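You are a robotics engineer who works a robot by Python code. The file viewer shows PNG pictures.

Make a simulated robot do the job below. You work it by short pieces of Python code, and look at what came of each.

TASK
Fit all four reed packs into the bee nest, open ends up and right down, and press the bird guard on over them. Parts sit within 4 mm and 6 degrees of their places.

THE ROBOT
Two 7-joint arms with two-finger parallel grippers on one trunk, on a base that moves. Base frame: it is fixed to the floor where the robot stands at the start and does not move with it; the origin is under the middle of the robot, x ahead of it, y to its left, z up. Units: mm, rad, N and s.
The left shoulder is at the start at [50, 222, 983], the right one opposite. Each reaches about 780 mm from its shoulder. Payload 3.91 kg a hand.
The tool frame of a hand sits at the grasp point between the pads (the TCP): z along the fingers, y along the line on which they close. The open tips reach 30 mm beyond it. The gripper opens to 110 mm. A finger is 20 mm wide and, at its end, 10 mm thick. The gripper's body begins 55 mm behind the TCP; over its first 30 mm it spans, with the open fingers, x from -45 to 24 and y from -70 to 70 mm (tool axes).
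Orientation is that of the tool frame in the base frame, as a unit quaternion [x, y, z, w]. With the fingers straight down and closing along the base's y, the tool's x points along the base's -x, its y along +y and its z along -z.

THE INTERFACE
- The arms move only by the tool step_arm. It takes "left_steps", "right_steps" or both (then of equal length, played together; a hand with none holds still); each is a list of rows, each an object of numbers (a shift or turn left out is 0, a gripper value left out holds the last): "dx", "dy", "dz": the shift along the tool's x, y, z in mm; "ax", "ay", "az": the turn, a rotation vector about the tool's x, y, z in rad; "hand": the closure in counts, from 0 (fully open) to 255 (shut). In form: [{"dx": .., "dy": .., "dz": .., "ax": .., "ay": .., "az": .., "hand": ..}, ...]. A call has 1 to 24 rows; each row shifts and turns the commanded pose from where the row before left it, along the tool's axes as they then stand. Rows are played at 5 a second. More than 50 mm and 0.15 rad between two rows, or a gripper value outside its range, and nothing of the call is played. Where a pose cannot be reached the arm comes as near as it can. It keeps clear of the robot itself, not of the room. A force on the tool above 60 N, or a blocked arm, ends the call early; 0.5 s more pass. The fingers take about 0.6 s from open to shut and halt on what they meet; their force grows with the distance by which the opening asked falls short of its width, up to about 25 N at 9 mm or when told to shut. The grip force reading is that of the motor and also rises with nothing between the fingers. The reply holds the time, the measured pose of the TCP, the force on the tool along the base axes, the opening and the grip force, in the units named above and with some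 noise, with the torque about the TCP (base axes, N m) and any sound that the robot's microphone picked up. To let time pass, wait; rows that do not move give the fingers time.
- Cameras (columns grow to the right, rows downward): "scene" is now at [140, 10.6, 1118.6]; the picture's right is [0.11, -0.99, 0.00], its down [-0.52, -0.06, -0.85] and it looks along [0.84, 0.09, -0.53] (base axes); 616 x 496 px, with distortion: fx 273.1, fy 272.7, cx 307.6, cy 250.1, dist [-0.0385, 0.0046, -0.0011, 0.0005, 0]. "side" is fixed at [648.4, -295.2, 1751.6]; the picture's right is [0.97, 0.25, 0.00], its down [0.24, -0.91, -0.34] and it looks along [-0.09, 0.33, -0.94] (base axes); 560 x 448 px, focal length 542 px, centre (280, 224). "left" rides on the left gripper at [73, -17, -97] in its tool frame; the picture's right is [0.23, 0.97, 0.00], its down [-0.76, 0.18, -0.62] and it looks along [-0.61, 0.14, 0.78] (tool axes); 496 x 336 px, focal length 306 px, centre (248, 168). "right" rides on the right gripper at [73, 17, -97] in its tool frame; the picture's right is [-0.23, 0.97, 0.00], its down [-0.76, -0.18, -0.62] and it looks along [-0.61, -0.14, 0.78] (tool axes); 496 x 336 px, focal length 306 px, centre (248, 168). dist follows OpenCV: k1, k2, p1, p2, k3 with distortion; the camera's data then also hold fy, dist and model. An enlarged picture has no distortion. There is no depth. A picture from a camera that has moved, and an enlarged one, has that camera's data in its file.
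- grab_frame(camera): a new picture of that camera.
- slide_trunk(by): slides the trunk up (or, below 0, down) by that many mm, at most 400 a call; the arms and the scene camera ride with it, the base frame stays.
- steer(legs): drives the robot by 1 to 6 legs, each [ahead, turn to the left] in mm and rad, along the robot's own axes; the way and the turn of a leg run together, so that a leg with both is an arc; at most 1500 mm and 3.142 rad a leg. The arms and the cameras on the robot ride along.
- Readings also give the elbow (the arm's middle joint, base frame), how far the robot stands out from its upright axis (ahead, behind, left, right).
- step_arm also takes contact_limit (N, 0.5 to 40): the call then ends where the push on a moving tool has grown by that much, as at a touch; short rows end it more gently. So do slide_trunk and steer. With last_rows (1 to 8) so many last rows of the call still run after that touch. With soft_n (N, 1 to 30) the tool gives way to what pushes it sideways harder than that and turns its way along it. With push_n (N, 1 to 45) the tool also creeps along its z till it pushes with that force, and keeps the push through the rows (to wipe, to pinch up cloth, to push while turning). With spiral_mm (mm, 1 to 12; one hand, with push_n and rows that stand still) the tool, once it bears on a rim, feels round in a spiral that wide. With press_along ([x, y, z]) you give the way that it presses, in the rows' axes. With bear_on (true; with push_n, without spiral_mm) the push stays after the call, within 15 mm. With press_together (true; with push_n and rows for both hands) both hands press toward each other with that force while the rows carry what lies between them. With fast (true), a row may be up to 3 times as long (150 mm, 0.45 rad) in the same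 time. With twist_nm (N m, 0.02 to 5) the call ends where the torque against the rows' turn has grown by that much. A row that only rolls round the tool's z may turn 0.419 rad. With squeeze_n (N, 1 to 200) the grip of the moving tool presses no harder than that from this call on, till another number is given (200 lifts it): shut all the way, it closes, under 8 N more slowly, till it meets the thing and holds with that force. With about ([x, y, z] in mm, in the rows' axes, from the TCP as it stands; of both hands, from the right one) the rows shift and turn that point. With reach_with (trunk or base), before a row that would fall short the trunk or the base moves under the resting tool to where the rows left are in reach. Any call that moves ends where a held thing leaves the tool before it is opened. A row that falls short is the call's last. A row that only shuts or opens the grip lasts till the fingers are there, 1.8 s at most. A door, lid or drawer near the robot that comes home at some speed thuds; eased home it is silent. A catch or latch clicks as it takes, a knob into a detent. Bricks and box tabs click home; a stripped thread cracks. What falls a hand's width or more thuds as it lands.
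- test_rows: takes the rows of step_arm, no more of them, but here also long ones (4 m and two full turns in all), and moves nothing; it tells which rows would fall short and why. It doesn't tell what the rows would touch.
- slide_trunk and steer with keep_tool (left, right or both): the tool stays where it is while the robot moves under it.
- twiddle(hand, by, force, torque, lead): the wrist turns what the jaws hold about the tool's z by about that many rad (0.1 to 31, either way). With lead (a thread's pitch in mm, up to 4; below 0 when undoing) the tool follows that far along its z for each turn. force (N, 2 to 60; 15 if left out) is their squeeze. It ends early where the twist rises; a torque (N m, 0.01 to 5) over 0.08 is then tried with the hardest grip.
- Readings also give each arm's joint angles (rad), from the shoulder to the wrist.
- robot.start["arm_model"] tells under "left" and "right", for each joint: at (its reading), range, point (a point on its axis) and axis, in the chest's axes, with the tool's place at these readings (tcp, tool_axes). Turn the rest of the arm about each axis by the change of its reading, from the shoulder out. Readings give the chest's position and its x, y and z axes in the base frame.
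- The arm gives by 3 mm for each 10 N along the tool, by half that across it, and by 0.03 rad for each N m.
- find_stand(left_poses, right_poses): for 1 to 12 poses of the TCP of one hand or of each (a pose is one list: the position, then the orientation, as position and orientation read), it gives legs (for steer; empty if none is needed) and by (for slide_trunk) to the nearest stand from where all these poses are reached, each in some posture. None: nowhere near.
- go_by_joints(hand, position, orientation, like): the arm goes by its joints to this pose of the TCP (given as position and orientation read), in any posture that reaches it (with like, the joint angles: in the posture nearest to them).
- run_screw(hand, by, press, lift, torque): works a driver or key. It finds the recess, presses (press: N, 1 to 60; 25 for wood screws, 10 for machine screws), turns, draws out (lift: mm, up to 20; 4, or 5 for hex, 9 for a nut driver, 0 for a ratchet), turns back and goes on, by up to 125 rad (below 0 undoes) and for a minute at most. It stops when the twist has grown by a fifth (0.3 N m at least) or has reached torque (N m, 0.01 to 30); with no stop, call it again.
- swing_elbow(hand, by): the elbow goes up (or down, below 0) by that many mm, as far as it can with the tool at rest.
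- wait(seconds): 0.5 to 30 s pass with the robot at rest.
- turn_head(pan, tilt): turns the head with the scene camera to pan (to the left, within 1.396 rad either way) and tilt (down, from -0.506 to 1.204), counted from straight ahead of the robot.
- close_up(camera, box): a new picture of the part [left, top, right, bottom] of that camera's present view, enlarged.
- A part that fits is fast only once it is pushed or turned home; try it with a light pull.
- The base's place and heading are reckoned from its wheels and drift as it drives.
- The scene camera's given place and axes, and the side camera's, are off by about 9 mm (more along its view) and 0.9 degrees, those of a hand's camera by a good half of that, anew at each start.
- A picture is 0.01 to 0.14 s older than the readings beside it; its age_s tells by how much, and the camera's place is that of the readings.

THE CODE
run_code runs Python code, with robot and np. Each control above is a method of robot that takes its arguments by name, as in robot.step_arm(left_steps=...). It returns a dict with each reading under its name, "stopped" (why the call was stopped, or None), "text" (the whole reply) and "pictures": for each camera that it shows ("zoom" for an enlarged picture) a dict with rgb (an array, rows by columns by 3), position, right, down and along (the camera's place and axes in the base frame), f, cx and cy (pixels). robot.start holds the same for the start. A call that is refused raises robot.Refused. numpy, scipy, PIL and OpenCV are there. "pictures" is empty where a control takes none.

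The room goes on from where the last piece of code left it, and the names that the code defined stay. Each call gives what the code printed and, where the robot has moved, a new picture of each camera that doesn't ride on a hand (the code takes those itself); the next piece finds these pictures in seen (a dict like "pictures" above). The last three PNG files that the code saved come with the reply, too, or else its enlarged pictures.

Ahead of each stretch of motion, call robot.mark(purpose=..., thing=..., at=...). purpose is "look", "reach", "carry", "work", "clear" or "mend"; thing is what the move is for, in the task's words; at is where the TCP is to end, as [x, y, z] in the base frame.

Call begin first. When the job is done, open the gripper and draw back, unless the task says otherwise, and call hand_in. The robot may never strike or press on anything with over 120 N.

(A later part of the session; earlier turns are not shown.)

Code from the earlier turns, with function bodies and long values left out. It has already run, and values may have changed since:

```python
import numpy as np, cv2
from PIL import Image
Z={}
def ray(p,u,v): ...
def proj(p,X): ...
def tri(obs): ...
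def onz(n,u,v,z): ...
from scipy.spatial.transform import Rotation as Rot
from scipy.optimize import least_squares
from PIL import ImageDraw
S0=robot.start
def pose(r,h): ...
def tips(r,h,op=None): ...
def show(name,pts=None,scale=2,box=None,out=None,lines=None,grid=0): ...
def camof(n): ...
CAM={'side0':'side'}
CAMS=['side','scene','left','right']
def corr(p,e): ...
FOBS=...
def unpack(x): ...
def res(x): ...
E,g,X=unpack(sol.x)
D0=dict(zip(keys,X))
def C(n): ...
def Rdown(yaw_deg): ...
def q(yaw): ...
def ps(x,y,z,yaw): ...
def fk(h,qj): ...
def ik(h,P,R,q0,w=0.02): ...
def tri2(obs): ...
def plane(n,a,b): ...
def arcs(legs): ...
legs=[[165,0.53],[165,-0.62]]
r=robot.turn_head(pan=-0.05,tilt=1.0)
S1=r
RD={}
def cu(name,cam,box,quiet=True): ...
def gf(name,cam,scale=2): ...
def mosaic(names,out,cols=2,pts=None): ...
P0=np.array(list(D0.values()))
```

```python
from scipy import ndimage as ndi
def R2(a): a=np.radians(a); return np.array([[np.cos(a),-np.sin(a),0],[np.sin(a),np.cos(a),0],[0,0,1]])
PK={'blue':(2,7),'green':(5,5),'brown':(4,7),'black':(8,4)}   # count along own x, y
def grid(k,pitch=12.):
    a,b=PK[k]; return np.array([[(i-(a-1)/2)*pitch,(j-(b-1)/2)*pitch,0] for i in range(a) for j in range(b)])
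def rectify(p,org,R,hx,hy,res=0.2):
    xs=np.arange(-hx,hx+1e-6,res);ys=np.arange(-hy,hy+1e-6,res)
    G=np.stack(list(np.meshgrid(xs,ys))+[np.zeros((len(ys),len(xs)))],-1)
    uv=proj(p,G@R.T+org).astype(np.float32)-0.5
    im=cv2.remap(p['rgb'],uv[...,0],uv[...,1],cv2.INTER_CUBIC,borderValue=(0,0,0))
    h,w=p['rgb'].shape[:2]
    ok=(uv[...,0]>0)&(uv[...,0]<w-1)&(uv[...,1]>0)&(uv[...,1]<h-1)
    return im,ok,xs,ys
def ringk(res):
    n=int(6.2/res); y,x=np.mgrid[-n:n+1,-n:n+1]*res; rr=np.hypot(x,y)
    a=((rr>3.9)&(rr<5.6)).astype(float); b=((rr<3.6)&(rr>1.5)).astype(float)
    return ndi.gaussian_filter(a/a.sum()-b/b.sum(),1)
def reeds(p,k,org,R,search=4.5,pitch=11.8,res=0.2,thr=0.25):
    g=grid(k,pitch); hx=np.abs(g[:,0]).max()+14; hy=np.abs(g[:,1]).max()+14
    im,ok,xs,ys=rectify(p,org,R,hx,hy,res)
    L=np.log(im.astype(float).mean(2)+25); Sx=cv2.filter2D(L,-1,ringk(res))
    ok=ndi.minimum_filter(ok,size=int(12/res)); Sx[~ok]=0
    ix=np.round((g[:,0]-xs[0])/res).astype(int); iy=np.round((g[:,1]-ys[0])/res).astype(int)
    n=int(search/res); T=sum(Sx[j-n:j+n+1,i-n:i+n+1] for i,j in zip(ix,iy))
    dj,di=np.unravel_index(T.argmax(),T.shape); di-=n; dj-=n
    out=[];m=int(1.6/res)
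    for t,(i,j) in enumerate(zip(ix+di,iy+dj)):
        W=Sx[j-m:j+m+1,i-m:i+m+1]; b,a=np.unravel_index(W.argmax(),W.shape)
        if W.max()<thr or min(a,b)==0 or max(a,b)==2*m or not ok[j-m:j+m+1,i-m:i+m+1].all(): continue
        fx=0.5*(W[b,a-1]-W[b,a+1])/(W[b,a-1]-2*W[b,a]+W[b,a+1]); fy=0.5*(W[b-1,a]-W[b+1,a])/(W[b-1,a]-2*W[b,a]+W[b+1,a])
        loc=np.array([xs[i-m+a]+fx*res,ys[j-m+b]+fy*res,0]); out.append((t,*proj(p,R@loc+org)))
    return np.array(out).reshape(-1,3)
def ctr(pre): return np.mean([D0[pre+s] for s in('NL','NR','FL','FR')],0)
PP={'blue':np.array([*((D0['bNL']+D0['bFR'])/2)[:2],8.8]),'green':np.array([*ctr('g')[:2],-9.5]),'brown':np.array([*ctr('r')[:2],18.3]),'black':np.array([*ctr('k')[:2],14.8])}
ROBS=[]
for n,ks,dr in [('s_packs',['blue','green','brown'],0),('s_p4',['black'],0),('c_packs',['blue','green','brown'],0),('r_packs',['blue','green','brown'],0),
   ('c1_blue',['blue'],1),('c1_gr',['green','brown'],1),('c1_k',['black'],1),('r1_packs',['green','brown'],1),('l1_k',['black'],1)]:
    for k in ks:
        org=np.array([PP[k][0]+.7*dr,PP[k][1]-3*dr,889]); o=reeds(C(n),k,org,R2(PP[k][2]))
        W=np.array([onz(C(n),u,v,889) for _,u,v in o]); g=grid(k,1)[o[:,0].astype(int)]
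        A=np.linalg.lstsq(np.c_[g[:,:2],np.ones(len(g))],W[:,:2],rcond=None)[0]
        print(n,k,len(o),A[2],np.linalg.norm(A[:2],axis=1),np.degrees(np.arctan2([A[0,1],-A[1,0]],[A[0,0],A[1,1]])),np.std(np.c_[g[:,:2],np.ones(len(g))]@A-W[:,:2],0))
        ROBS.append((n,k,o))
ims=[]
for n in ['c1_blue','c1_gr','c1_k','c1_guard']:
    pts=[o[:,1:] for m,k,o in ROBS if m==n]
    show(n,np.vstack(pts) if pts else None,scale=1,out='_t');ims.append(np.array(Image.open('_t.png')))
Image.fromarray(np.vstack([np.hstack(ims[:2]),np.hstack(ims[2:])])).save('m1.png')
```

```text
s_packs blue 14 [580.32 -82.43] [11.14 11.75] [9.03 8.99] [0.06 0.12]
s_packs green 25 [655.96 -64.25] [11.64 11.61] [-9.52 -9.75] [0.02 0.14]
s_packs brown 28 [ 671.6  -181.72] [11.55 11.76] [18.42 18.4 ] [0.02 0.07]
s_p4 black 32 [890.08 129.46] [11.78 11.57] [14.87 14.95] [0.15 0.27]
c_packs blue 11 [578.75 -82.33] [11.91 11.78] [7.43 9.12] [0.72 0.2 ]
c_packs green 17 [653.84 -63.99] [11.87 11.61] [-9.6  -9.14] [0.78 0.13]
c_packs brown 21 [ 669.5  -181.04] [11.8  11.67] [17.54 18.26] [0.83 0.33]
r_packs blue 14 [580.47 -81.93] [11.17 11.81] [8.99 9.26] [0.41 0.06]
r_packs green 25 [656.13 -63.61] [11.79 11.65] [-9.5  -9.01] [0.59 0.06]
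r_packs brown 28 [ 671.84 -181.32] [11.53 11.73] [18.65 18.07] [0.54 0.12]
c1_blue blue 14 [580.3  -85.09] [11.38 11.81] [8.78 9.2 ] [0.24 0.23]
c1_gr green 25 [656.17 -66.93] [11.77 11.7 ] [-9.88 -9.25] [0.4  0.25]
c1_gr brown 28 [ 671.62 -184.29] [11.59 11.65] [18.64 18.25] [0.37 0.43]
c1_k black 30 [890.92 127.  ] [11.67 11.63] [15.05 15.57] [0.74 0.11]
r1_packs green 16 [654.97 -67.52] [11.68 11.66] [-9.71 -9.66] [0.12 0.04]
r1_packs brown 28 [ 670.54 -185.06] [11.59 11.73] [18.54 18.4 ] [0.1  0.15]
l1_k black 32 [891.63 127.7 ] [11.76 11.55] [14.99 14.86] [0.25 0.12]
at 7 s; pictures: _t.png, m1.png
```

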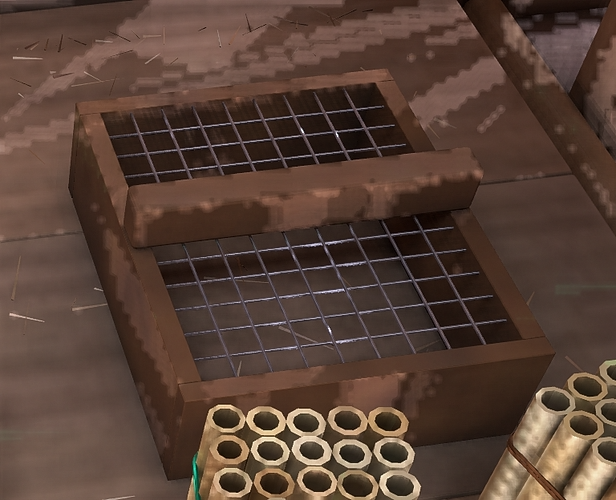

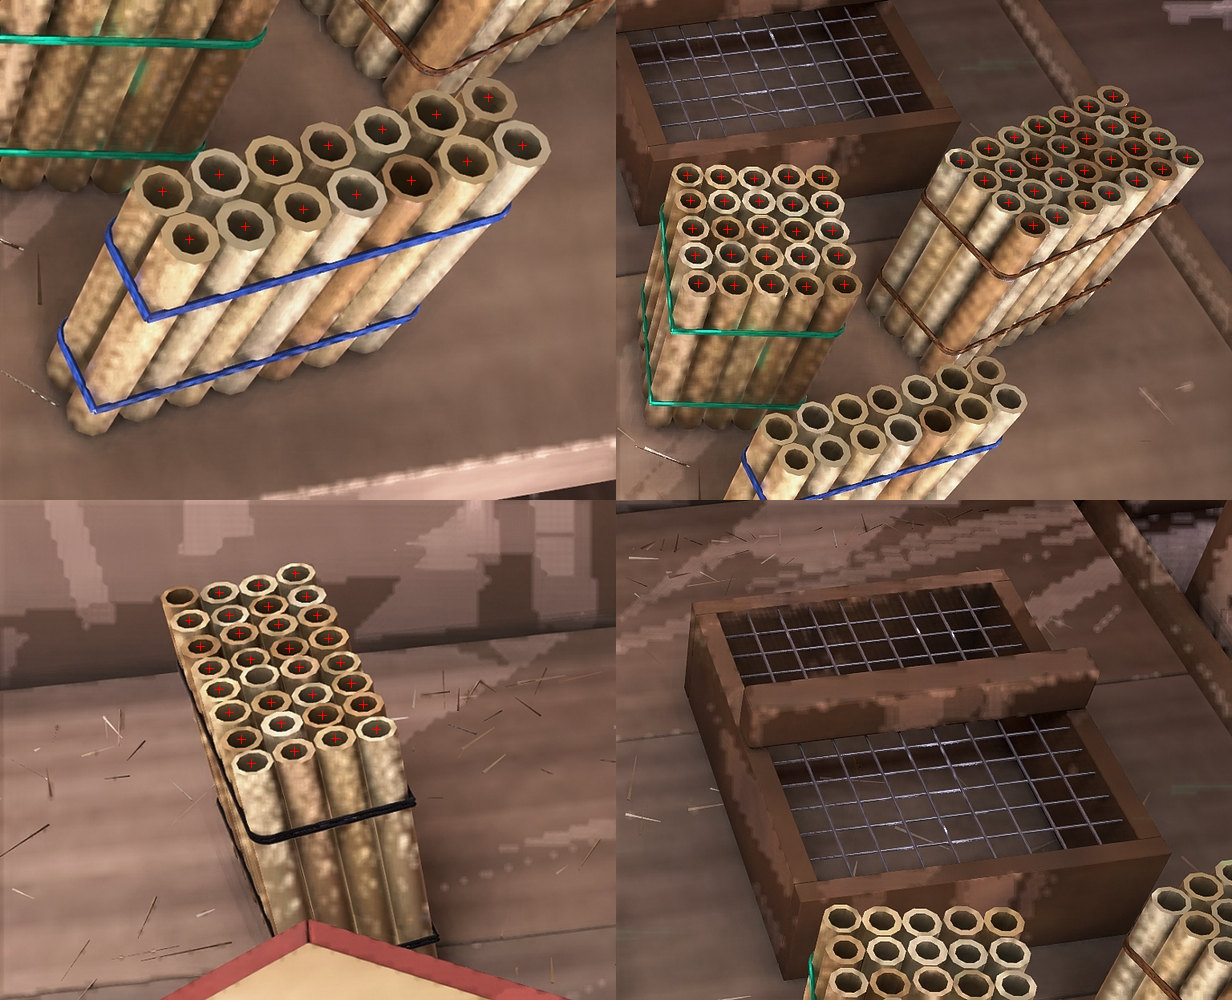

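```python
# named-parameter bundle adjustment
PAR={};PRI={}
def par(n,v,s=None):
    PAR[n]=np.atleast_1d(np.array(v,float))
    if s is not None: PRI[n]=(PAR[n].copy(),np.ones(len(PAR[n]))*s)
for c in CAMS:
    s=1 if c in('side','scene') else .55
    par('E'+c,np.zeros(6),np.array([5,5,8,.009,.009,.009])*s); PAR['E'+c]=E[c].copy()
par('fing',[0,0,0],[1,1,1.5]); par('drift',[0,0,0,0],[5,5,1,0.5])
par('nest',[676,119.5,1.4]); par('ndim',[67.5,85.5,12.5,67.5,8,131.5]) # A,B,wall,rim h,floor h,apex
par('blk',[-12,6,8,17,67.5]); par('tab',800); par('ph',89)
for k in PK: par(k,PP[k]+[0,-3,0])
par('pc',1.8)
par('guard',[821,-118,1.5]); par('gdim',[85.5,67.5,42,9,60,10])  # half long, half short, top h, bar half w, bar top, wall
VIEW={}   # picture -> view id (shared pose noise)
def view(vid,names,cam,old=False):
    par('V'+vid,np.zeros(6),np.array([.3,.3,.3,.0012,.0012,.0012])*(0.1 if cam=='side' else 1.5 if cam=='scene' else 1))
    for n in names: VIEW[n]=(vid,cam,old)
view('s0',['s_nest','s_packs','s_guard','s_p4','side0','s_fl','s_fr'],'side',True)
view('c0',['c_nest','c_packs','c_guard','c_fl','c0'],'scene',True)
view('l0',['l_nest','l0','l_f1','l_f2'],'left',True); view('r0',['r_packs','r0','r_f1','r_f2'],'right',True)
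view('c1',['c1_nest','c1_blue','c1_gr','c1_k','c1_guard'],'scene'); view('r1',['r1','r1_packs','r1_guard','r1_nest'],'right'); view('l1',['l1','l1_k','l1_guard'],'left')
def CC(n,P=None):
    P=P or PAR
    vid,cam,old=VIEW[n]; c=corr(Z[n],P['E'+cam]+P['V'+vid])
    if old:
        d=P['drift'];Rz=R2(d[3]);o=np.array([700,0,0.])
        c['position']=Rz@(c['position']-o)+o+d[:3]
        for a in('right','down','along'): c[a]=Rz@c[a]
    return c
C=CC
SG={'N':-1,'F':1,'L':1,'R':-1}
def npt(f,P=None,nk='nest'):
    P=P or PAR; A,B,t,h,fl,ap=P['ndim']; bx,by,ho,bh,bz=P['blk']
    kind,c=f.split('.'); sx,sy=(SG[c[0]],SG[c[1]]) if c else (0,0)
    l={'top':(sx*A,sy*B,h),'seam':(sx*A,sy*(B-t),h),'bot':(sx*A,sy*B,0),'fseam':(sx*A,sy*B,fl),'floor':(sx*(A-t),sy*(B-t),fl),'in':(sx*(A-t),sy*(B-t),h),
       'hole':(bx+sx*ho,by+sy*ho,bz),'blk':(bx+sx*bh,by+sy*bh,bz),'apex':(ap,0,h)}[kind]
    return R2(P[nk][2])@np.array(l)+[*P[nk][:2],P['tab'][0]]
def gloc(f,P):
    A,B,h,w,hb,t=P['gdim']; kind,c=f.split('.'); sx,sy=SG[c[0]],SG[c[1]]
    return np.array({'top':(sx*A,sy*B,h),'bot':(sx*A,sy*B,0),'bar':(sx*w,sy*B,hb),'in':(sx*(A-t),sy*(B-t),h)}[kind])
def gpt(f,P=None):
    P=P or PAR
    return R2(P['guard'][2])@gloc(f,P)+[*P['guard'][:2],P['tab'][0]]
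def ploc(k,P):
    a,b=PK[k];c=P['pc'][0]; return grid(k,1)*[12-c/a,12-c/b,0]
def ppts(k,P=None,key=None,dz=0):
    P=P or PAR; key=key or k
    return ploc(k,P)@R2(P[key][2]).T+[*P[key][:2],P['tab'][0]+P['ph'][0]+dz]
NOBS={'c1_nest':{'top.NL':(85.5,408.5),'top.NR':(540.5,344.5),'top.FR':(489.5,96.5),'top.FL':(112,141.5),'seam.NL':(120,404.5),'seam.NR':(507,350.5),'seam.FL':(141.5,138.5),'seam.FR':(462,100),
 'bot.NL':(150,477),'bot.NR':(537,421),'fseam.NL':(143,470),'fseam.NR':(537.5,412),'floor.FL':(181,237.5),'floor.FR':(472,202),'hole.FL':(276,247),'hole.FR':(315,242),'hole.NR':(316.5,273.5),'hole.NL':(277.5,279),'apex.':(300,26),'blk.FL':(254,233.5),'blk.FR':(337.5,223.5),'blk.NL':(254,302.5)},
 's_nest':{'top.NL':(156,42),'top.NR':(92.5,309.5),'top.FR':(336,363),'top.FL':(386,88.5),'seam.NL':(151.5,60.5),'seam.NR':(97,288.5),'seam.FL':(382.5,108),'seam.FR':(339.5,341),'floor.FL':(342,147),'hole.NL':(211.5,167.5),'hole.FL':(240,172.5),'hole.NR':(206.5,192),'hole.FR':(234.5,198),'bot.NR':(88,348.5),'apex.':(478,247.5)},
 'c_nest':{'top.NL':(77,305),'top.NR':(496,322),'top.FR':(501,193),'bot.NL':(97,443),'bot.NR':(486,461),'apex.':(344,146),'hole.FL':(274,248),'hole.FR':(310,249),'hole.NR':(304,264)},
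 'l_nest':{'top.NL':(391,118),'bot.NL':(394,64),'top.FL':(357,272),'top.FR':(107,235),'apex.':(232,314),'hole.FL':(262,179),'hole.FR':(237,174),'hole.NR':(238,155)},
 'r1_nest':{'apex.':(262,210),'top.FR':(80,146)},'l1_k':{'apex.':(220,58)}}
GOBS={'s_guard':{'top.NL':(133,40),'top.FL':(488.5,119),'top.FR':(455.5,409),'top.NR':(85,322),'bot.NR':(71.5,328),'bar.NL':(298,70),'bar.FL':(333,76),'bar.NR':(253,354),'bar.FR':(293,361),'in.NL':(146.5,61),'in.FL':(467.5,132),'in.NR':(103,306.5),'in.FR':(438.5,385)},
 'c1_guard':{'top.FL':(76,102),'top.FR':(389,68),'top.NR':(556,352),'top.NL':(184,402),'bot.NL':(168,480),'bot.FL':(69,188),'bar.FL':(128,186),'bar.FR':(470,147),'bar.NR':(484,172),'bar.NL':(134,212)},
 'c_guard':{'top.FL':(74,176),'bar.NL':(100,215),'bar.NR':(470,225),'bar.FL':(101,201)},
 'r1_guard':{'top.FL':(366,263),'top.FR':(191,320),'top.NR':(91,113),'bot.NL':(291,18),'bot.NR':(98,90)}}
EXTRA=[]
def resid(P,verbose=False):
    r=[];cache={}
    def cam(n):
        if n not in cache: cache[n]=CC(n,P)
        return cache[n]
    def add(tag,e,s):
        e=np.asarray(e); r.append((e/s).ravel())
        if verbose: print(tag,'mean',e.reshape(-1,2).mean(0) if e.size%2==0 else e,'max',np.abs(e).max().round(1))
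    for n,(m,s) in PRI.items(): r.append((P[n]-m)/s)
    for n,d in NOBS.items(): add(n,proj(cam(n),np.array([npt(f,P,NKEY.get(n,'nest')) for f in d]))-np.array(list(d.values())),1.0)
    for n,d in GOBS.items(): add(n,proj(cam(n),np.array([gpt(f,P) for f in d]))-np.array(list(d.values())),2.0)
    for n,k,o in ROBS:
        c=cam(n);X=ppts(k,P)[o[:,0].astype(int)]
        add((n,k),proj(c,X)-o[:,1:],max(0.7,0.35*c['f']/np.linalg.norm(X[0]-c['position']))*np.sqrt(len(o)/5))
    g=P['fing']
    for n,h,(sx,sy,o),u,v in FOBS:
        Pp,R=pose(S0,h);Xi=Pp+R@np.array([sx*(10+g[0]),sy*(55+g[1]+o*8),30+g[2]])
        vid,cm,_=VIEW[n]
        r.append((proj(corr(Z[n],P['E'+cm]+(0 if n[0] in 'lr' else P['V'+vid])),Xi)-[u,v])/(3 if n[0] in 'lr' else 6))
    for fn in EXTRA: fn(P,cam,add)
    return np.concatenate(r)
NKEY={}
def solve(verbose=True,free=None):
    names=free or list(PAR); ix=np.cumsum([0]+[len(PAR[n]) for n in names])
    def un(x):
        P=dict(PAR);P.update({n:x[a:b] for n,a,b in zip(names,ix,ix[1:])});return P
    s=least_squares(lambda x:resid(un(x)),np.concatenate([PAR[n] for n in names]),loss='soft_l1',x_scale='jac',max_nfev=25)
    PAR.update(un(s.x)); cov=np.linalg.pinv(s.jac.T@s.jac); sd=np.sqrt(np.diag(cov))
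    if verbose:
        for n,a,b in zip(names,ix,ix[1:]):
            if n[0]=='V': continue
            v=PAR[n].copy();e=sd[a:b].copy()
            if n[0]=='E': v[3:]=np.degrees(v[3:]);e[3:]=np.degrees(e[3:])
            print(n,v,'+-',e)
    return s
import time;t=time.time();s=solve();print(time.time()-t);_=resid(PAR,True)
```

```text
Eside [ 1.21 -4.17 -6.39  0.2  -0.57 -0.12] +- [2.31 2.66 2.44 0.17 0.15 0.12]
Escene [-5.42  2.84 14.08 -0.55 -0.53  0.01] +- [0.95 1.35 1.12 0.1  0.12 0.12]
Eleft [-4.26  1.03  1.58 -0.08 -0.35 -0.29] +- [0.6  0.84 1.28 0.15 0.19 0.13]
Eright [ 3.78  1.6   4.34 -0.1   0.52  0.16] +- [0.52 0.82 1.21 0.14 0.16 0.11]
fing [-0.08  1.33 -0.03] +- [0.14 0.4  1.23]
drift [ 0.8  -2.7  -0.28 -0.11] +- [1.13 0.85 0.66 0.11]
nest [676.67 120.07   1.25] +- [1.01 0.94 0.14]
ndim [ 67.18  85.12  12.61  66.97   9.08 131.83] +- [0.23 0.3  0.21 0.45 0.66 0.57]
blk [-12.38   5.88   7.97  17.25  67.31] +- [0.31 0.19 0.12 0.25 0.5 ]
tab [800.96] +- [1.81]
ph [87.72] +- [0.5]
blue [581.14 -84.74   8.99] +- [1.05 0.85 0.27]
green [656.85 -66.66  -9.7 ] +- [1.01 0.85 0.24]
brown [ 672.35 -184.24   18.33] +- [1.12 1.02 0.21]
black [891.24 126.69  14.86] +- [1.24 1.11 0.22]
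pc [1.66] +- [0.21]
guard [ 822.62 -119.86    1.76] +- [1.28 1.09 0.18]
gdim [84.96 66.95 41.17  7.67 58.61  8.31] +- [0.4  0.3  0.63 0.44 0.6  0.4 ]
16.82105779647827
c1_nest mean [-0.08 -0.02] max 1.9
s_nest mean [-0.    0.17] max 1.0
c_nest mean [-0.56 -0.07] max 4.8
l_nest mean [-0.02  0.05] max 2.3
r1_nest mean [0.18 0.34] max 0.6
l1_k mean [-0.29 -0.94] max 0.9
s_guard mean [ 0.22 -0.43] max 4.9
c1_guard mean [ 0.37 -0.44] max 2.7
c_guard mean [0.35 1.23] max 3.6
r1_guard mean [0.45 0.71] max 3.9
('s_packs', 'blue') mean [-0.04 -0.06] max 0.4
('s_packs', 'green') mean [ 0.03 -0.05] max 0.5
('s_packs', 'brown') mean [-0.    0.13] max 0.3
('s_p4', 'black') mean [ 0.02 -0.07] max 1.5
('c_packs', 'blue') mean [0.02 0.22] max 2.2
('c_packs', 'green') mean [ 0.02 -0.41] max 1.7
('c_packs', 'brown') mean [-0.01 -0.03] max 1.5
('r_packs', 'blue') mean [-0.07 -0.05] max 1.0
('r_packs', 'green') mean [-0.11 -0.07] max 1.3
('r_packs', 'brown') mean [0.13 0.05] max 1.2
('c1_blue', 'blue') mean [-0.17 -0.25] max 3.1
('c1_gr', 'green') mean [0.01 0.2 ] max 1.8
('c1_gr', 'brown') mean [-0.03  0.07] max 1.7
('c1_k', 'black') mean [0.08 0.12] max 3.5
('r1_packs', 'green') mean [ 0.04 -0.02] max 0.6
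('r1_packs', 'brown') mean [-0.04 -0.  ] max 0.7
('l1_k', 'black') mean [0.   0.04] max 0.9
at 7 s; pictures: none, as the robot has not moved
```

```python
from scipy.spatial.transform import Slerp
ST={'r':S1}
def cnt(op): return float(np.clip(255*(1-op/110.),0,255))
def now(h): return pose(ST['r'],h)
def yawof(R): return np.degrees(np.arctan2(-R[0,1],R[1,1]))
def rows_from(P0,R0,poses,hands=None):
    rows=[];P,R=P0,R0
    for i,(Pn,Rn) in enumerate(poses):
        d=R.T@(Pn-P);a=Rot.from_matrix(R.T@Rn).as_rotvec()
        row=dict(dx=float(d[0]),dy=float(d[1]),dz=float(d[2]),ax=float(a[0]),ay=float(a[1]),az=float(a[2]))
        if hands is not None and hands[i] is not None: row['hand']=float(hands[i])
        rows.append(row);P,R=Pn,Rn
    return rows
def path(h,wps,R1,n=None,vmax=46,wmax=0.135,blend=40,rot=(0,1),start=None,ramp=0.22):
    # rounded polyline through wps, eased; the turn is spread over the fraction rot of the way
    P0,R0=start or now(h); W=[P0]+[np.array(w,float) for w in wps]; pts=[W[0]]
    for i in range(1,len(W)-1):
        a,b=W[i-1]-W[i],W[i+1]-W[i];la,lb=np.linalg.norm(a),np.linalg.norm(b)
        r_=min(blend,la*(.5 if i>1 else .9),lb*(.5 if i<len(W)-2 else .9))
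        for t in np.linspace(0,1,12): pts.append(W[i]+(1-t)**2*a/la*r_+t**2*b/lb*r_)
    pts.append(W[-1]);pts=np.array(pts);s=np.r_[0,np.cumsum(np.linalg.norm(np.diff(pts,axis=0),axis=1))];L=max(s[-1],1e-6)
    sl=Slerp([0,1],Rot.from_matrix([R0,R1]))
    def make(n):
        t=(np.arange(n)+.5)/n; v=np.minimum(1,np.minimum(t,1-t)/ramp+.1); u=np.cumsum(v)/v.sum()
        w=np.clip((u-rot[0])/(rot[1]-rot[0]),0,1)
        return [(np.array([np.interp(x*L,s,pts[:,k]) for k in range(3)]),sl(min(y,1)).as_matrix()) for x,y in zip(u,w)]
    for m in ([n] if n else range(1,80)):
        poses=make(m);rows=rows_from(P0,R0,poses)
        if max(np.linalg.norm([r['dx'],r['dy'],r['dz']]) for r in rows)<=vmax and max(np.linalg.norm([r['ax'],r['ay'],r['az']]) for r in rows)<=wmax: break
    return rows
def withhand(rows,c0,c1,a=0.2,b=0.8):
    n=len(rows)
    for i,r in enumerate(rows): r['hand']=float(c0+(c1-c0)*np.clip(((i+1)/n-a)/(b-a),0,1))
    return rows
def rep(r,hs=('right',)):
    print('t',r['t'],'stopped',r['stopped'])
    for h in hs:
        P,R=pose(r,h)
        print(h,P,'yaw %.2f'%yawof(R),'tilt',np.degrees(R[:2,2]),'F',r[h+'_contact_force'],'T',r[h+'_ft_torque'],'op',r[h+'_opening'],'g',r[h+'_grasp_force'],'elbow',r[h+'_elbow'],'q',r[h+'_joint angles'])
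    known=('t:','left_','right_','trunk','robot x','stands','chest','head')
    for l in r['text'].split('\n'):
        if not l.startswith(known): print('  >',l)
def go(**kw):
    r=robot.step_arm(**kw);ST['r']=r
    rep(r,[h for h in('left','right') if h+'_steps' in kw]);return r
def mark(p,t,at): robot.mark(purpose=p,thing=t,at=[round(float(a),1) for a in at])
b=PAR['blue']; tgt=[b[0],b[1],955]
rr=withhand(path('right',[[b[0],b[1],1010],tgt],Rdown(b[2]-90),rot=(0,.9)),0,cnt(46))
ll=path('left',[[790,345,1170]],Rdown(5),n=len(rr))
print(len(rr)); print(robot.test_rows(right_steps=rr,left_steps=ll)['text'])
```

```text
14
right hand would fall short: row 4, 5, 6, 7, 8, 9, 10, 11, 12, 13, 14 (row 4: the arm would meet the robot's body; short by 27.0 mm and 0.122 rad; another posture of the arm reaches the last pose; with reach_with the robot looks for a place from which the rows are in reach)
at 7 s; pictures: scene, side
```

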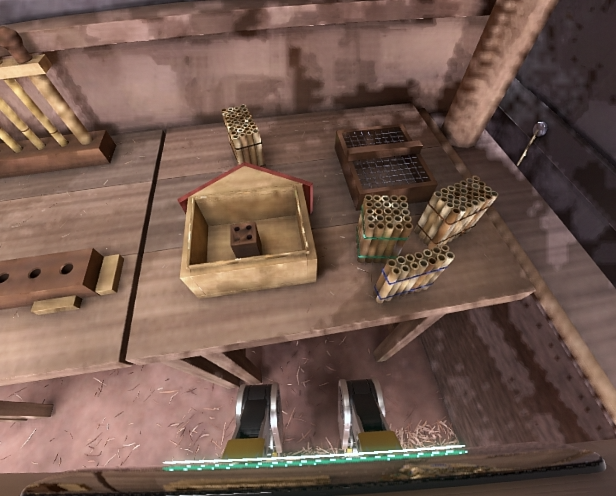

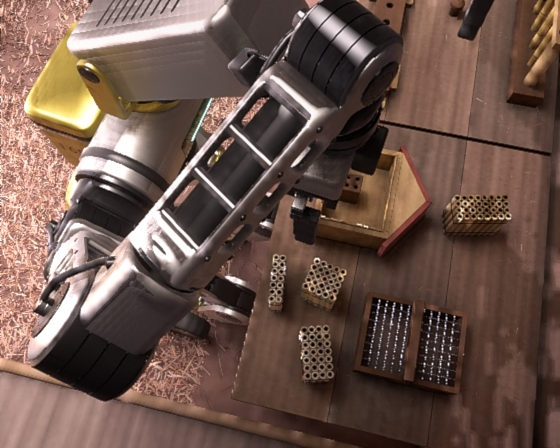

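```python
for wp,rot in [([[620,-95,1150],[b[0],b[1],1000]],(0.1,.95)),([[640,-100,1130],[b[0],b[1],1000]],(0.15,.95)),([[650,-110,1100],[b[0],b[1],1000]],(0.3,.95))]:
    rr=withhand(path('right',wp+[tgt],Rdown(b[2]-90),rot=rot,blend=80),0,cnt(46))
    print(len(rr),robot.test_rows(right_steps=rr,left_steps=path('left',[[790,345,1170]],Rdown(5),n=len(rr)))['text'])
def nloc(x,y,z): return R2(PAR['nest'][2])@np.array([x,y,0.])+[*PAR['nest'][:2],z]
seq=[([620,-95,1150],-30),([b[0],b[1],1000],b[2]-90),([b[0],b[1],900],b[2]-90),([b[0],b[1],1005],b[2]-90),(nloc(-42,30,1005),-88.7),(nloc(-42,30,908),-88.7),(nloc(-42,30,975),-88.7),([672,-184,975],-71.7),([672,-184,900],-71.7),([672,-184,1010],-71.7),(nloc(12,48,1010),1.3),(nloc(12,48,908),1.3),(nloc(12,48,975),1.3),([657,-67,960],-9.7),([657,-67,900],-9.7),([657,-67,1010],-9.7),(nloc(-12,-42,1010),1.3),(nloc(-12,-42,908),1.3),(nloc(-12,-42,970),1.3),([822,-120,930],-88.3),([822,-120,874],-88.3),([822,-120,990],-88.3),(nloc(0,0,990),1.3),(nloc(0,0,940),1.3)]
rr=rows_from(*now('right'),[(np.array(p,float),Rdown(y)) for p,y in seq])
ll=rows_from(*now('left'),[(np.array([790,345,1170.]),Rdown(5))]*len(seq))
try: print(robot.test_rows(right_steps=rr,left_steps=ll)['text'])
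except robot.Refused as e: print(e)
```

```text
15 every row is in reach
15 every row is in reach
19 every row is in reach
every row is in reach
at 7 s; pictures: scene, side
```

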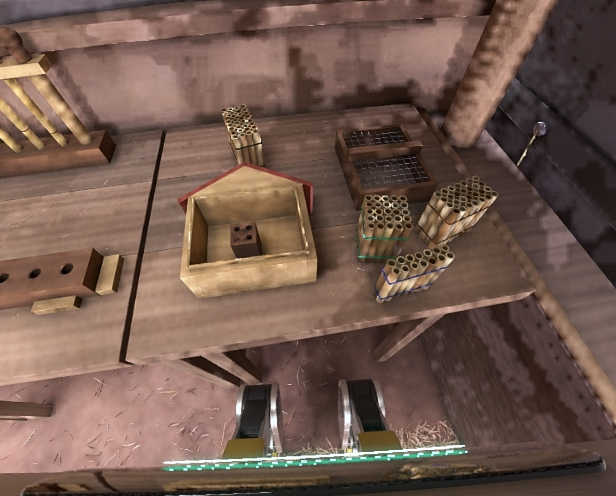

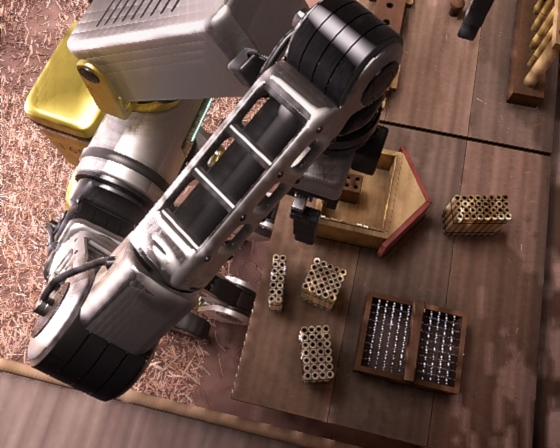

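```python
rr=withhand(path('right',[[630,-100,1140],[b[0],b[1],1000],tgt],Rdown(b[2]-90),rot=(0.12,.95),blend=80),0,cnt(46))
ll=path('left',[[790,345,1170]],Rdown(5),n=len(rr))
t=robot.test_rows(right_steps=rr,left_steps=ll)['text'];print(t)
if t.startswith('every'):
    mark('reach','blue reed pack',tgt)
    r=go(right_steps=rr,left_steps=ll)
    print(r['pictures'].keys())
    gf('r2','right'); view('r2',['r2'],'right')
    show('r2',proj(C('r2'),np.vstack([ppts(k) for k in('blue','green','brown')])),scale=2)
```

```text
every row is in reach
t 10.2 stopped None
left [ 790.2  344.8 1169.8] yaw 4.81 tilt [-0.    0.11] F [0.1, -0.2, 0.8] T [-0.01, -0.02, 0.02] op 110.0 g 0.1 elbow [549.0, 470.1, 1261.4] q [2.508, 0.749, -2.124, 1.299, -0.986, 1.885, -2.517]
right [581.  -84.  954.9] yaw -80.99 tilt [-0.01  0.16] F [-0.3, 0.1, 0.0] T [0.01, -0.02, -0.01] op 45.8 g 0.0 elbow [500.0, -331.1, 1264.8] q [2.456, 0.661, -2.206, 2.402, -1.084, 1.107, -0.417]
  > left joints allow a turn about the tool's z of: [0.524, -5.585]
  > right joints allow a turn about the tool's z of: [3.665, -2.618]
dict_keys([])
at 10 s; pictures: scene, side, r2.png
```

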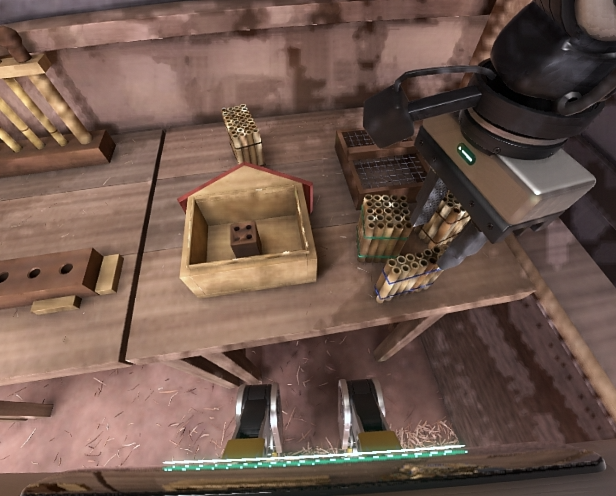

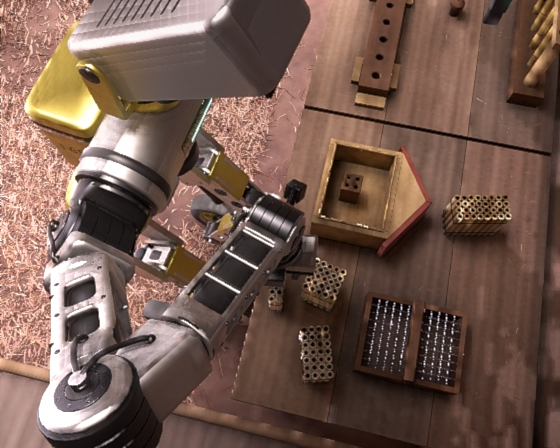

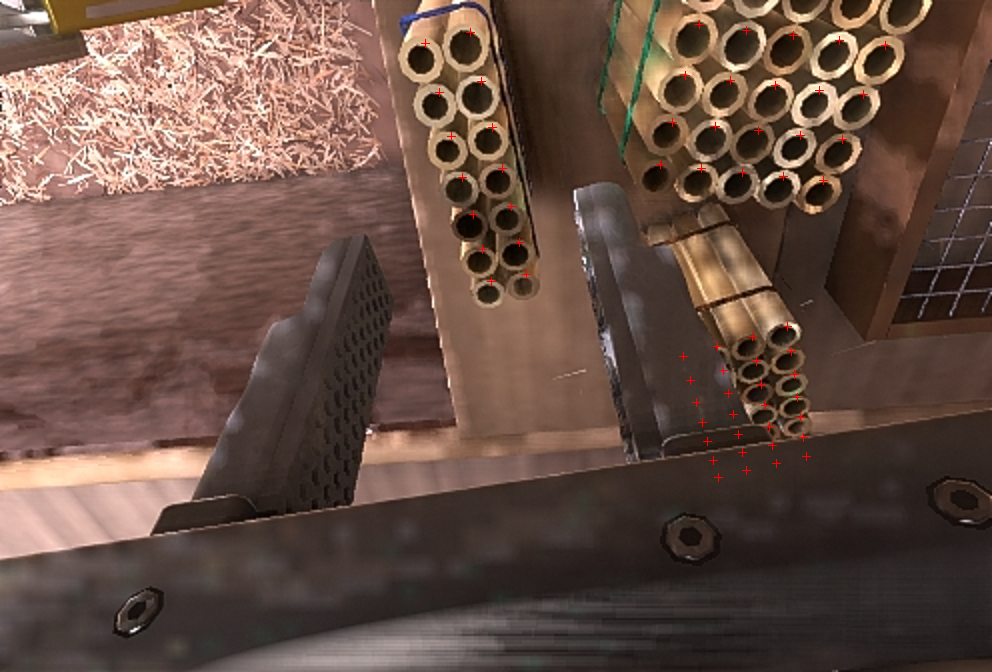

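```python
def zoomon(name,cam,vid,pts,margin=10):
    # enlarged picture around world points, in the present view (a full frame named vid must exist)
    uv=proj(C(vid),pts);h,w=Z[vid]['rgb'].shape[:2]
    box=[max(0,uv[:,0].min()-margin),max(0,uv[:,1].min()-margin),min(w,uv[:,0].max()+margin),min(h,uv[:,1].max()+margin)]
    cu(name,cam,box); VIEW[name]=VIEW[vid]
def addreeds(n,k,search=5,keep=None):
    org=np.array([*PAR[k][:2],PAR['tab'][0]+PAR['ph'][0]]); o=reeds(C(n),k,org,R2(PAR[k][2]),search=search)
    if keep is not None: o=o[[keep(t,u,v) for t,u,v in o]]
    ROBS.append((n,k,o)); print(n,k,len(o)); return o
zoomon('r2_b','right','r2',ppts('blue'),22); zoomon('r2_g','right','r2',ppts('green'),22)
o1=addreeds('r2_b','blue');o2=addreeds('r2_g','green')
cu('r2_f','right',[140,75,330,200]);VIEW['r2_f']=VIEW['r2']
gf('c2','scene');view('c2',['c2'],'scene');cu('c2_f','scene',[380,180,490,290]);VIEW['c2_f']=VIEW['c2']
S2=ST['r']
s=solve();_=resid(PAR,True)
def tips(r,h,op=None):
    P,R=pose(r,h); op=op or r[h+'_opening']; g=PAR['fing']
    return np.array([P+R@np.array([x,s*(op/2+g[1]),30+g[2]]) for s in(-1,1) for x in(10,-10)])
mosaic(['r2_b','r2_g','r2_f','c2_f'],'m1',pts=np.vstack([ppts('blue'),ppts('green'),tips(S2,'right')]))
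```

```text
r2_b blue 14
r2_g green 20
Eside [ 1.28 -4.14 -6.32  0.16 -0.66 -0.07] +- [2.31 2.51 2.21 0.16 0.15 0.12]
Escene [-4.12  3.19 13.34 -0.52 -0.47  0.02] +- [0.92 1.09 1.12 0.1  0.12 0.11]
Eleft [-3.47  1.21  0.8   0.04 -0.63 -0.34] +- [0.61 0.87 1.2  0.14 0.19 0.12]
Eright [ 4.47  1.39  3.72 -0.08  0.29  0.1 ] +- [0.44 0.84 1.11 0.11 0.14 0.1 ]
fing [-0.01  1.76  0.5 ] +- [0.14 0.31 1.24]
drift [ 0.69 -3.05  0.34 -0.12] +- [0.86 0.8  0.63 0.1 ]
nest [675.38 118.03   1.21] +- [0.64 0.85 0.14]
ndim [ 67.06  84.96  12.61  66.85   9.13 131.51] +- [0.21 0.26 0.21 0.44 0.65 0.55]
blk [-12.35   5.91   7.95  17.2   67.18] +- [0.31 0.18 0.12 0.25 0.48]
tab [802.36] +- [1.66]
ph [87.58] +- [0.49]
blue [579.9  -86.3    8.98] +- [0.4  0.7  0.23]
green [655.52 -68.27  -9.73] +- [0.45 0.71 0.22]
brown [ 670.97 -185.77   18.3 ] +- [0.53 0.8  0.2 ]
black [889.58 124.48  14.8 ] +- [0.98 1.04 0.22]
pc [1.71] +- [0.18]
guard [ 820.97 -121.64    1.73] +- [0.83 0.93 0.18]
gdim [84.83 66.85 41.23  7.66 58.63  8.32] +- [0.37 0.28 0.62 0.44 0.58 0.4 ]
c1_nest mean [-0.11  0.01] max 2.1
s_nest mean [-0.01  0.18] max 1.0
c_nest mean [-0.43 -0.05] max 4.7
l_nest mean [0.03 0.07] max 2.7
r1_nest mean [0.77 0.41] max 1.3
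l1_k mean [-0.32 -0.99] max 1.0
s_guard mean [ 0.21 -0.39] max 4.8
c1_guard mean [ 0.44 -0.39] max 2.8
c_guard mean [0.61 1.3 ] max 3.3
r1_guard mean [0.85 0.8 ] max 4.3
('s_packs', 'blue') mean [-0.05 -0.04] max 0.4
('s_packs', 'green') mean [-0.01 -0.1 ] max 0.6
('s_packs', 'brown') mean [-0.02  0.19] max 0.4
('s_p4', 'black') mean [ 0.02 -0.16] max 1.4
('c_packs', 'blue') mean [-0.03  0.12] max 2.1
('c_packs', 'green') mean [-0.09 -0.42] max 1.7
('c_packs', 'brown') mean [0.   0.02] max 1.5
('r_packs', 'blue') mean [-0.22 -0.01] max 1.0
('r_packs', 'green') mean [-0.01  0.06] max 1.2
('r_packs', 'brown') mean [ 0.17 -0.09] max 1.2
('c1_blue', 'blue') mean [ 0.06 -0.27] max 3.2
('c1_gr', 'green') mean [-0.04  0.19] max 1.8
('c1_gr', 'brown') mean [-0.09  0.05] max 1.7
('c1_k', 'black') mean [0.12 0.06] max 3.5
('r1_packs', 'green') mean [-0.11 -0.05] max 0.6
('r1_packs', 'brown') mean [-0.04  0.03] max 0.7
('l1_k', 'black') mean [-0.02  0.04] max 0.8
('r2_b', 'blue') mean [-0.02 -0.44] max 1.9
('r2_g', 'green') mean [0.1  0.18] max 2.5
at 10 s; pictures: c2_f.png, _t.png, m1.png
```

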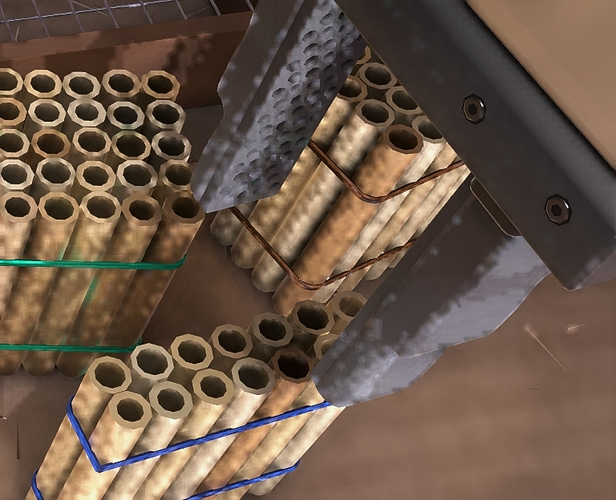

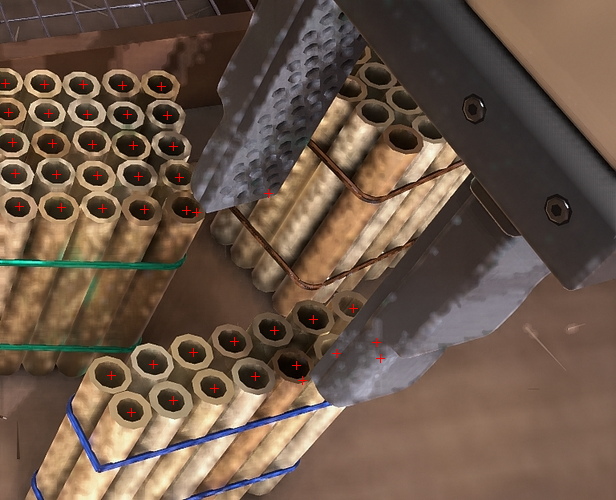

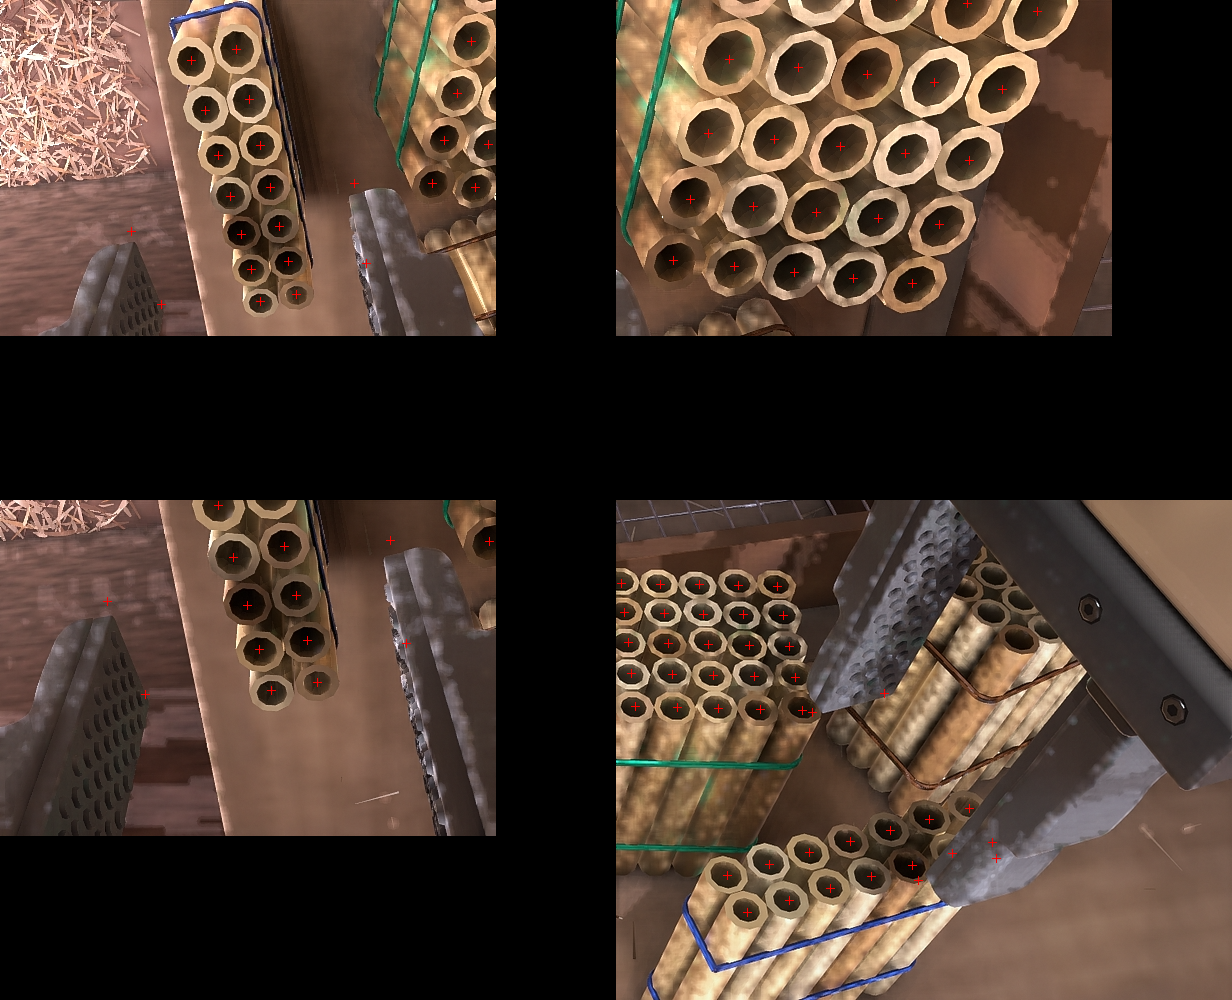

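```python
def render(name,pts=None,scale=1,box=None,lines=None,grid=0):
    p=Z[name]; im=Image.fromarray(p['rgb']); box=box or [0,0,im.width,im.height]
    im=im.crop(box); im=im.resize((int(im.width*scale),int(im.height*scale)),Image.BICUBIC); d=ImageDraw.Draw(im)
    T=lambda u,v:((u-box[0])*scale,(v-box[1])*scale)
    if grid:
        for u in range((box[0]//grid+1)*grid,box[2],grid): d.line([T(u,box[1]),(T(u,0)[0],8)],fill=(0,255,255)); d.text((T(u,0)[0]+2,8),str(u),fill=(0,255,255))
        for v in range((box[1]//grid+1)*grid,box[3],grid): d.line([T(box[0],v),(8,T(0,v)[1])],fill=(0,255,255)); d.text((10,T(0,v)[1]-4),str(v),fill=(0,255,255))
    for L in (lines or []): d.line([T(*q_) for q_ in L],fill=(0,255,0),width=1)
    if pts is not None:
        for u,v in pts:
            x,y=T(u,v); d.line([x-4,y,x+4,y],fill=(255,0,0)); d.line([x,y-4,x,y+4],fill=(255,0,0))
    return im
def mosaic(names,out,cols=2,pts=None,lines=None,scale=1,grid=0):
    ims=[render(n,None if pts is None else proj(C(n),pts),scale=scale,grid=grid,lines=None if lines is None else [proj(C(n),L) for L in lines]) for n in names]
    w=max(i.width for i in ims);h=max(i.height for i in ims);cols=min(cols,len(ims));rows=(len(ims)+cols-1)//cols
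    M=Image.new('RGB',(w*cols,h*rows))
    for i,im in enumerate(ims): M.paste(im,((i%cols)*w,(i//cols)*h))
    M.save(out+'.png')
def cu(name,cam,box):
    r=robot.close_up(camera=cam,box=[int(round(b)) for b in box]); Z[name]=r['pictures']['zoom']; CAM[name]=cam; return Z[name]
def gf(name,cam):
    r=robot.grab_frame(camera=cam); Z[name]=r['pictures'][cam]; CAM[name]=cam; view(name,[name],cam,old=(cam=='side')); return Z[name]
b=PAR['blue']; top=PAR['tab'][0]+PAR['ph'][0]; tgt=[b[0],b[1],top+11]
mark('reach','blue reed pack',tgt)
rr=path('right',[tgt],Rdown(b[2]-90),vmax=18)
r=go(right_steps=rr); S3=r
gf('r3','right'); zoomon('r3_b','right','r3',ppts('blue'),25)
mosaic(['r3','r3_b'],'m0',pts=np.vstack([ppts('blue'),ppts('green')]))
r=go(right_steps=[{'hand':255}]); S4=r
gf('r4','right'); zoomon('r4_b','right','r4',ppts('blue'),25)
mosaic(['r4','r4_b'],'m1',pts=np.vstack([ppts('blue'),ppts('green')]))
```

```text
t 11.5 stopped None
right [579.9 -86.7 900. ] yaw -80.92 tilt [-0.09  0.07] F [-0.7, -1.0, 0.0] T [-0.02, -0.01, 0.01] op 45.8 g 0.2 elbow [531.4, -335.3, 1229.4] q [2.262, 0.653, -2.241, 2.438, -1.344, 1.045, -0.278]
  > right joints allow a turn about the tool's z of: [3.491, -2.793]
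t 12.0 stopped None
right [581.3 -86.1 899.6] yaw -80.92 tilt [-0.09  0.07] F [-0.8, -0.7, 0.0] T [0.02, 0.01, 0.01] op 22.1 g 24.4 elbow [531.4, -335.3, 1229.4] q [2.264, 0.654, -2.239, 2.438, -1.34, 1.047, -0.281]
  > right joints allow a turn about the tool's z of: [3.491, -2.793]
at 12 s; pictures: scene, side, m0.png, m1.png
```

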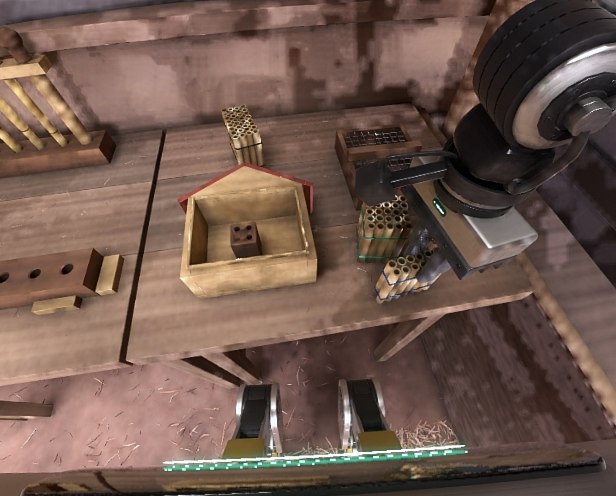

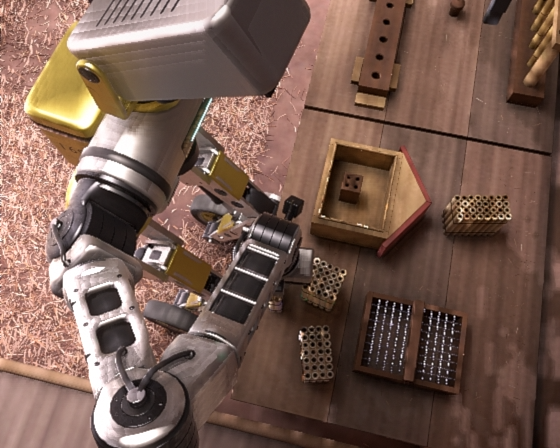

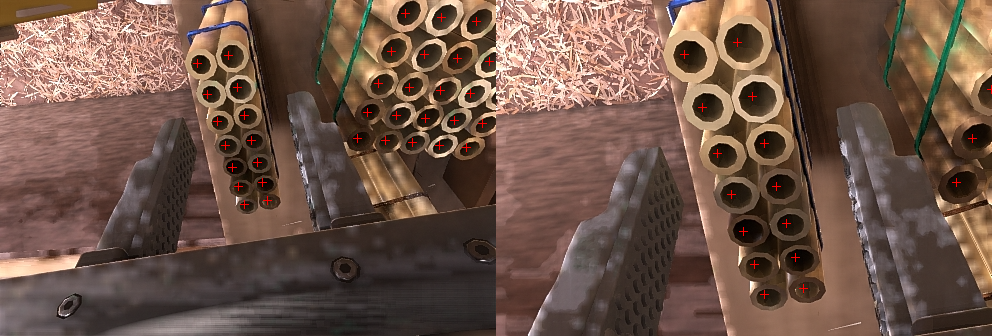

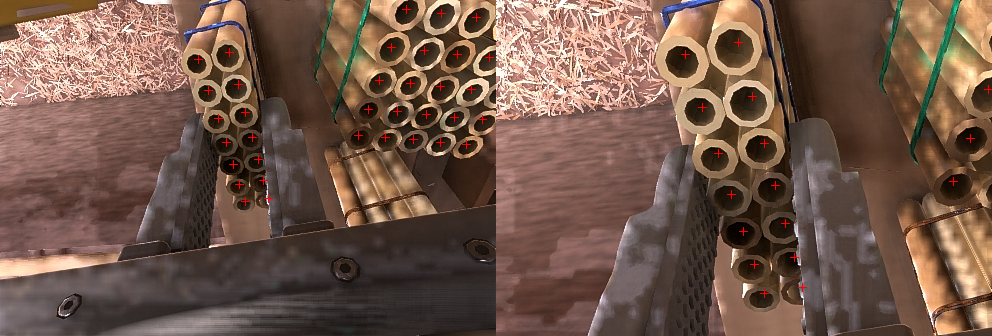

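```python
org=np.array([*PAR['green'][:2],top])
for n in('r3','r4'):
    for k in('green','blue'):
        o=reeds(C(n),k,np.array([*PAR[k][:2],top]),R2(PAR[k][2]))
        X=ppts(k)[o[:,0].astype(int)];W=np.array([onz(C(n),u,v,top) for _,u,v in o])
        print(n,k,len(o),np.median(W-X,0),Z[n]['position'],o[:3].tolist() if k=='green' else '')
for S in (S2,S3,S4):
    p,R,_=fk('right',S['right_joint angles']);A=np.array(S['chest axes']).T
    print(S['right_position'],S['chest position'],S['chest axes'],A@p+S['chest position'],A.T@p+S['chest position'],S['robot x, y, heading'],S['right_orientation'])
```

```text
r3 green 14 [ 1.05 -0.22  0.  ] [584.2 -12.5 996.8] [[0.0, 357.55264903008833, 141.85032731536964], [1.0, 369.7121546972958, 112.332894924415], [2.0, 381.78581046007827, 84.39089101776806]]
r3 blue 13 [ 1.   -0.44  0.  ] [584.2 -12.5 996.8] 
r4 green 15 [ 0.53 -1.09  0.  ] [583.7 -13.7 997.9] [[0.0, 359.3099063041318, 138.5172667176084], [1.0, 368.40264226748184, 111.13282369826521], [2.0, 380.1339359704315, 83.0483043844295]]
r4 blue 13 [-1.01 -1.4   0.  ] [583.7 -13.7 997.9] 
[581.0, -84.0, 954.9] [319.2, 76.1, 1083.3] [[0.9961, -0.0886, -0.0001], [0.0886, 0.9961, -0.0001], [0.0001, 0.0001, 1.0]] [581.46 -84.81 954.96] [605.77 -35.97 954.98] [320.4, 79.1, -0.091] [0.649, 0.76, 0.001, -0.001]
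[579.9, -86.7, 900.0] [319.6, 75.5, 1082.5] [[0.9961, -0.0886, 0.0], [0.0886, 0.9961, -0.0001], [0.0, 0.0001, 1.0]] [580.71 -87.33 899.82] [605.34 -38.65 899.79] [320.4, 79.2, -0.091] [0.649, 0.761, 0.0, -0.001]
[581.3, -86.1, 899.6] [319.6, 75.4, 1082.6] [[0.9961, -0.0886, 0.0], [0.0886, 0.9961, 0.0], [0.0, 0.0, 1.0]] [580.61 -87.36 900.78] [605.24 -38.74 900.78] [320.4, 79.1, -0.091] [0.649, 0.761, 0.0, -0.001]
at 12 s; pictures: none, as the robot has not moved
```

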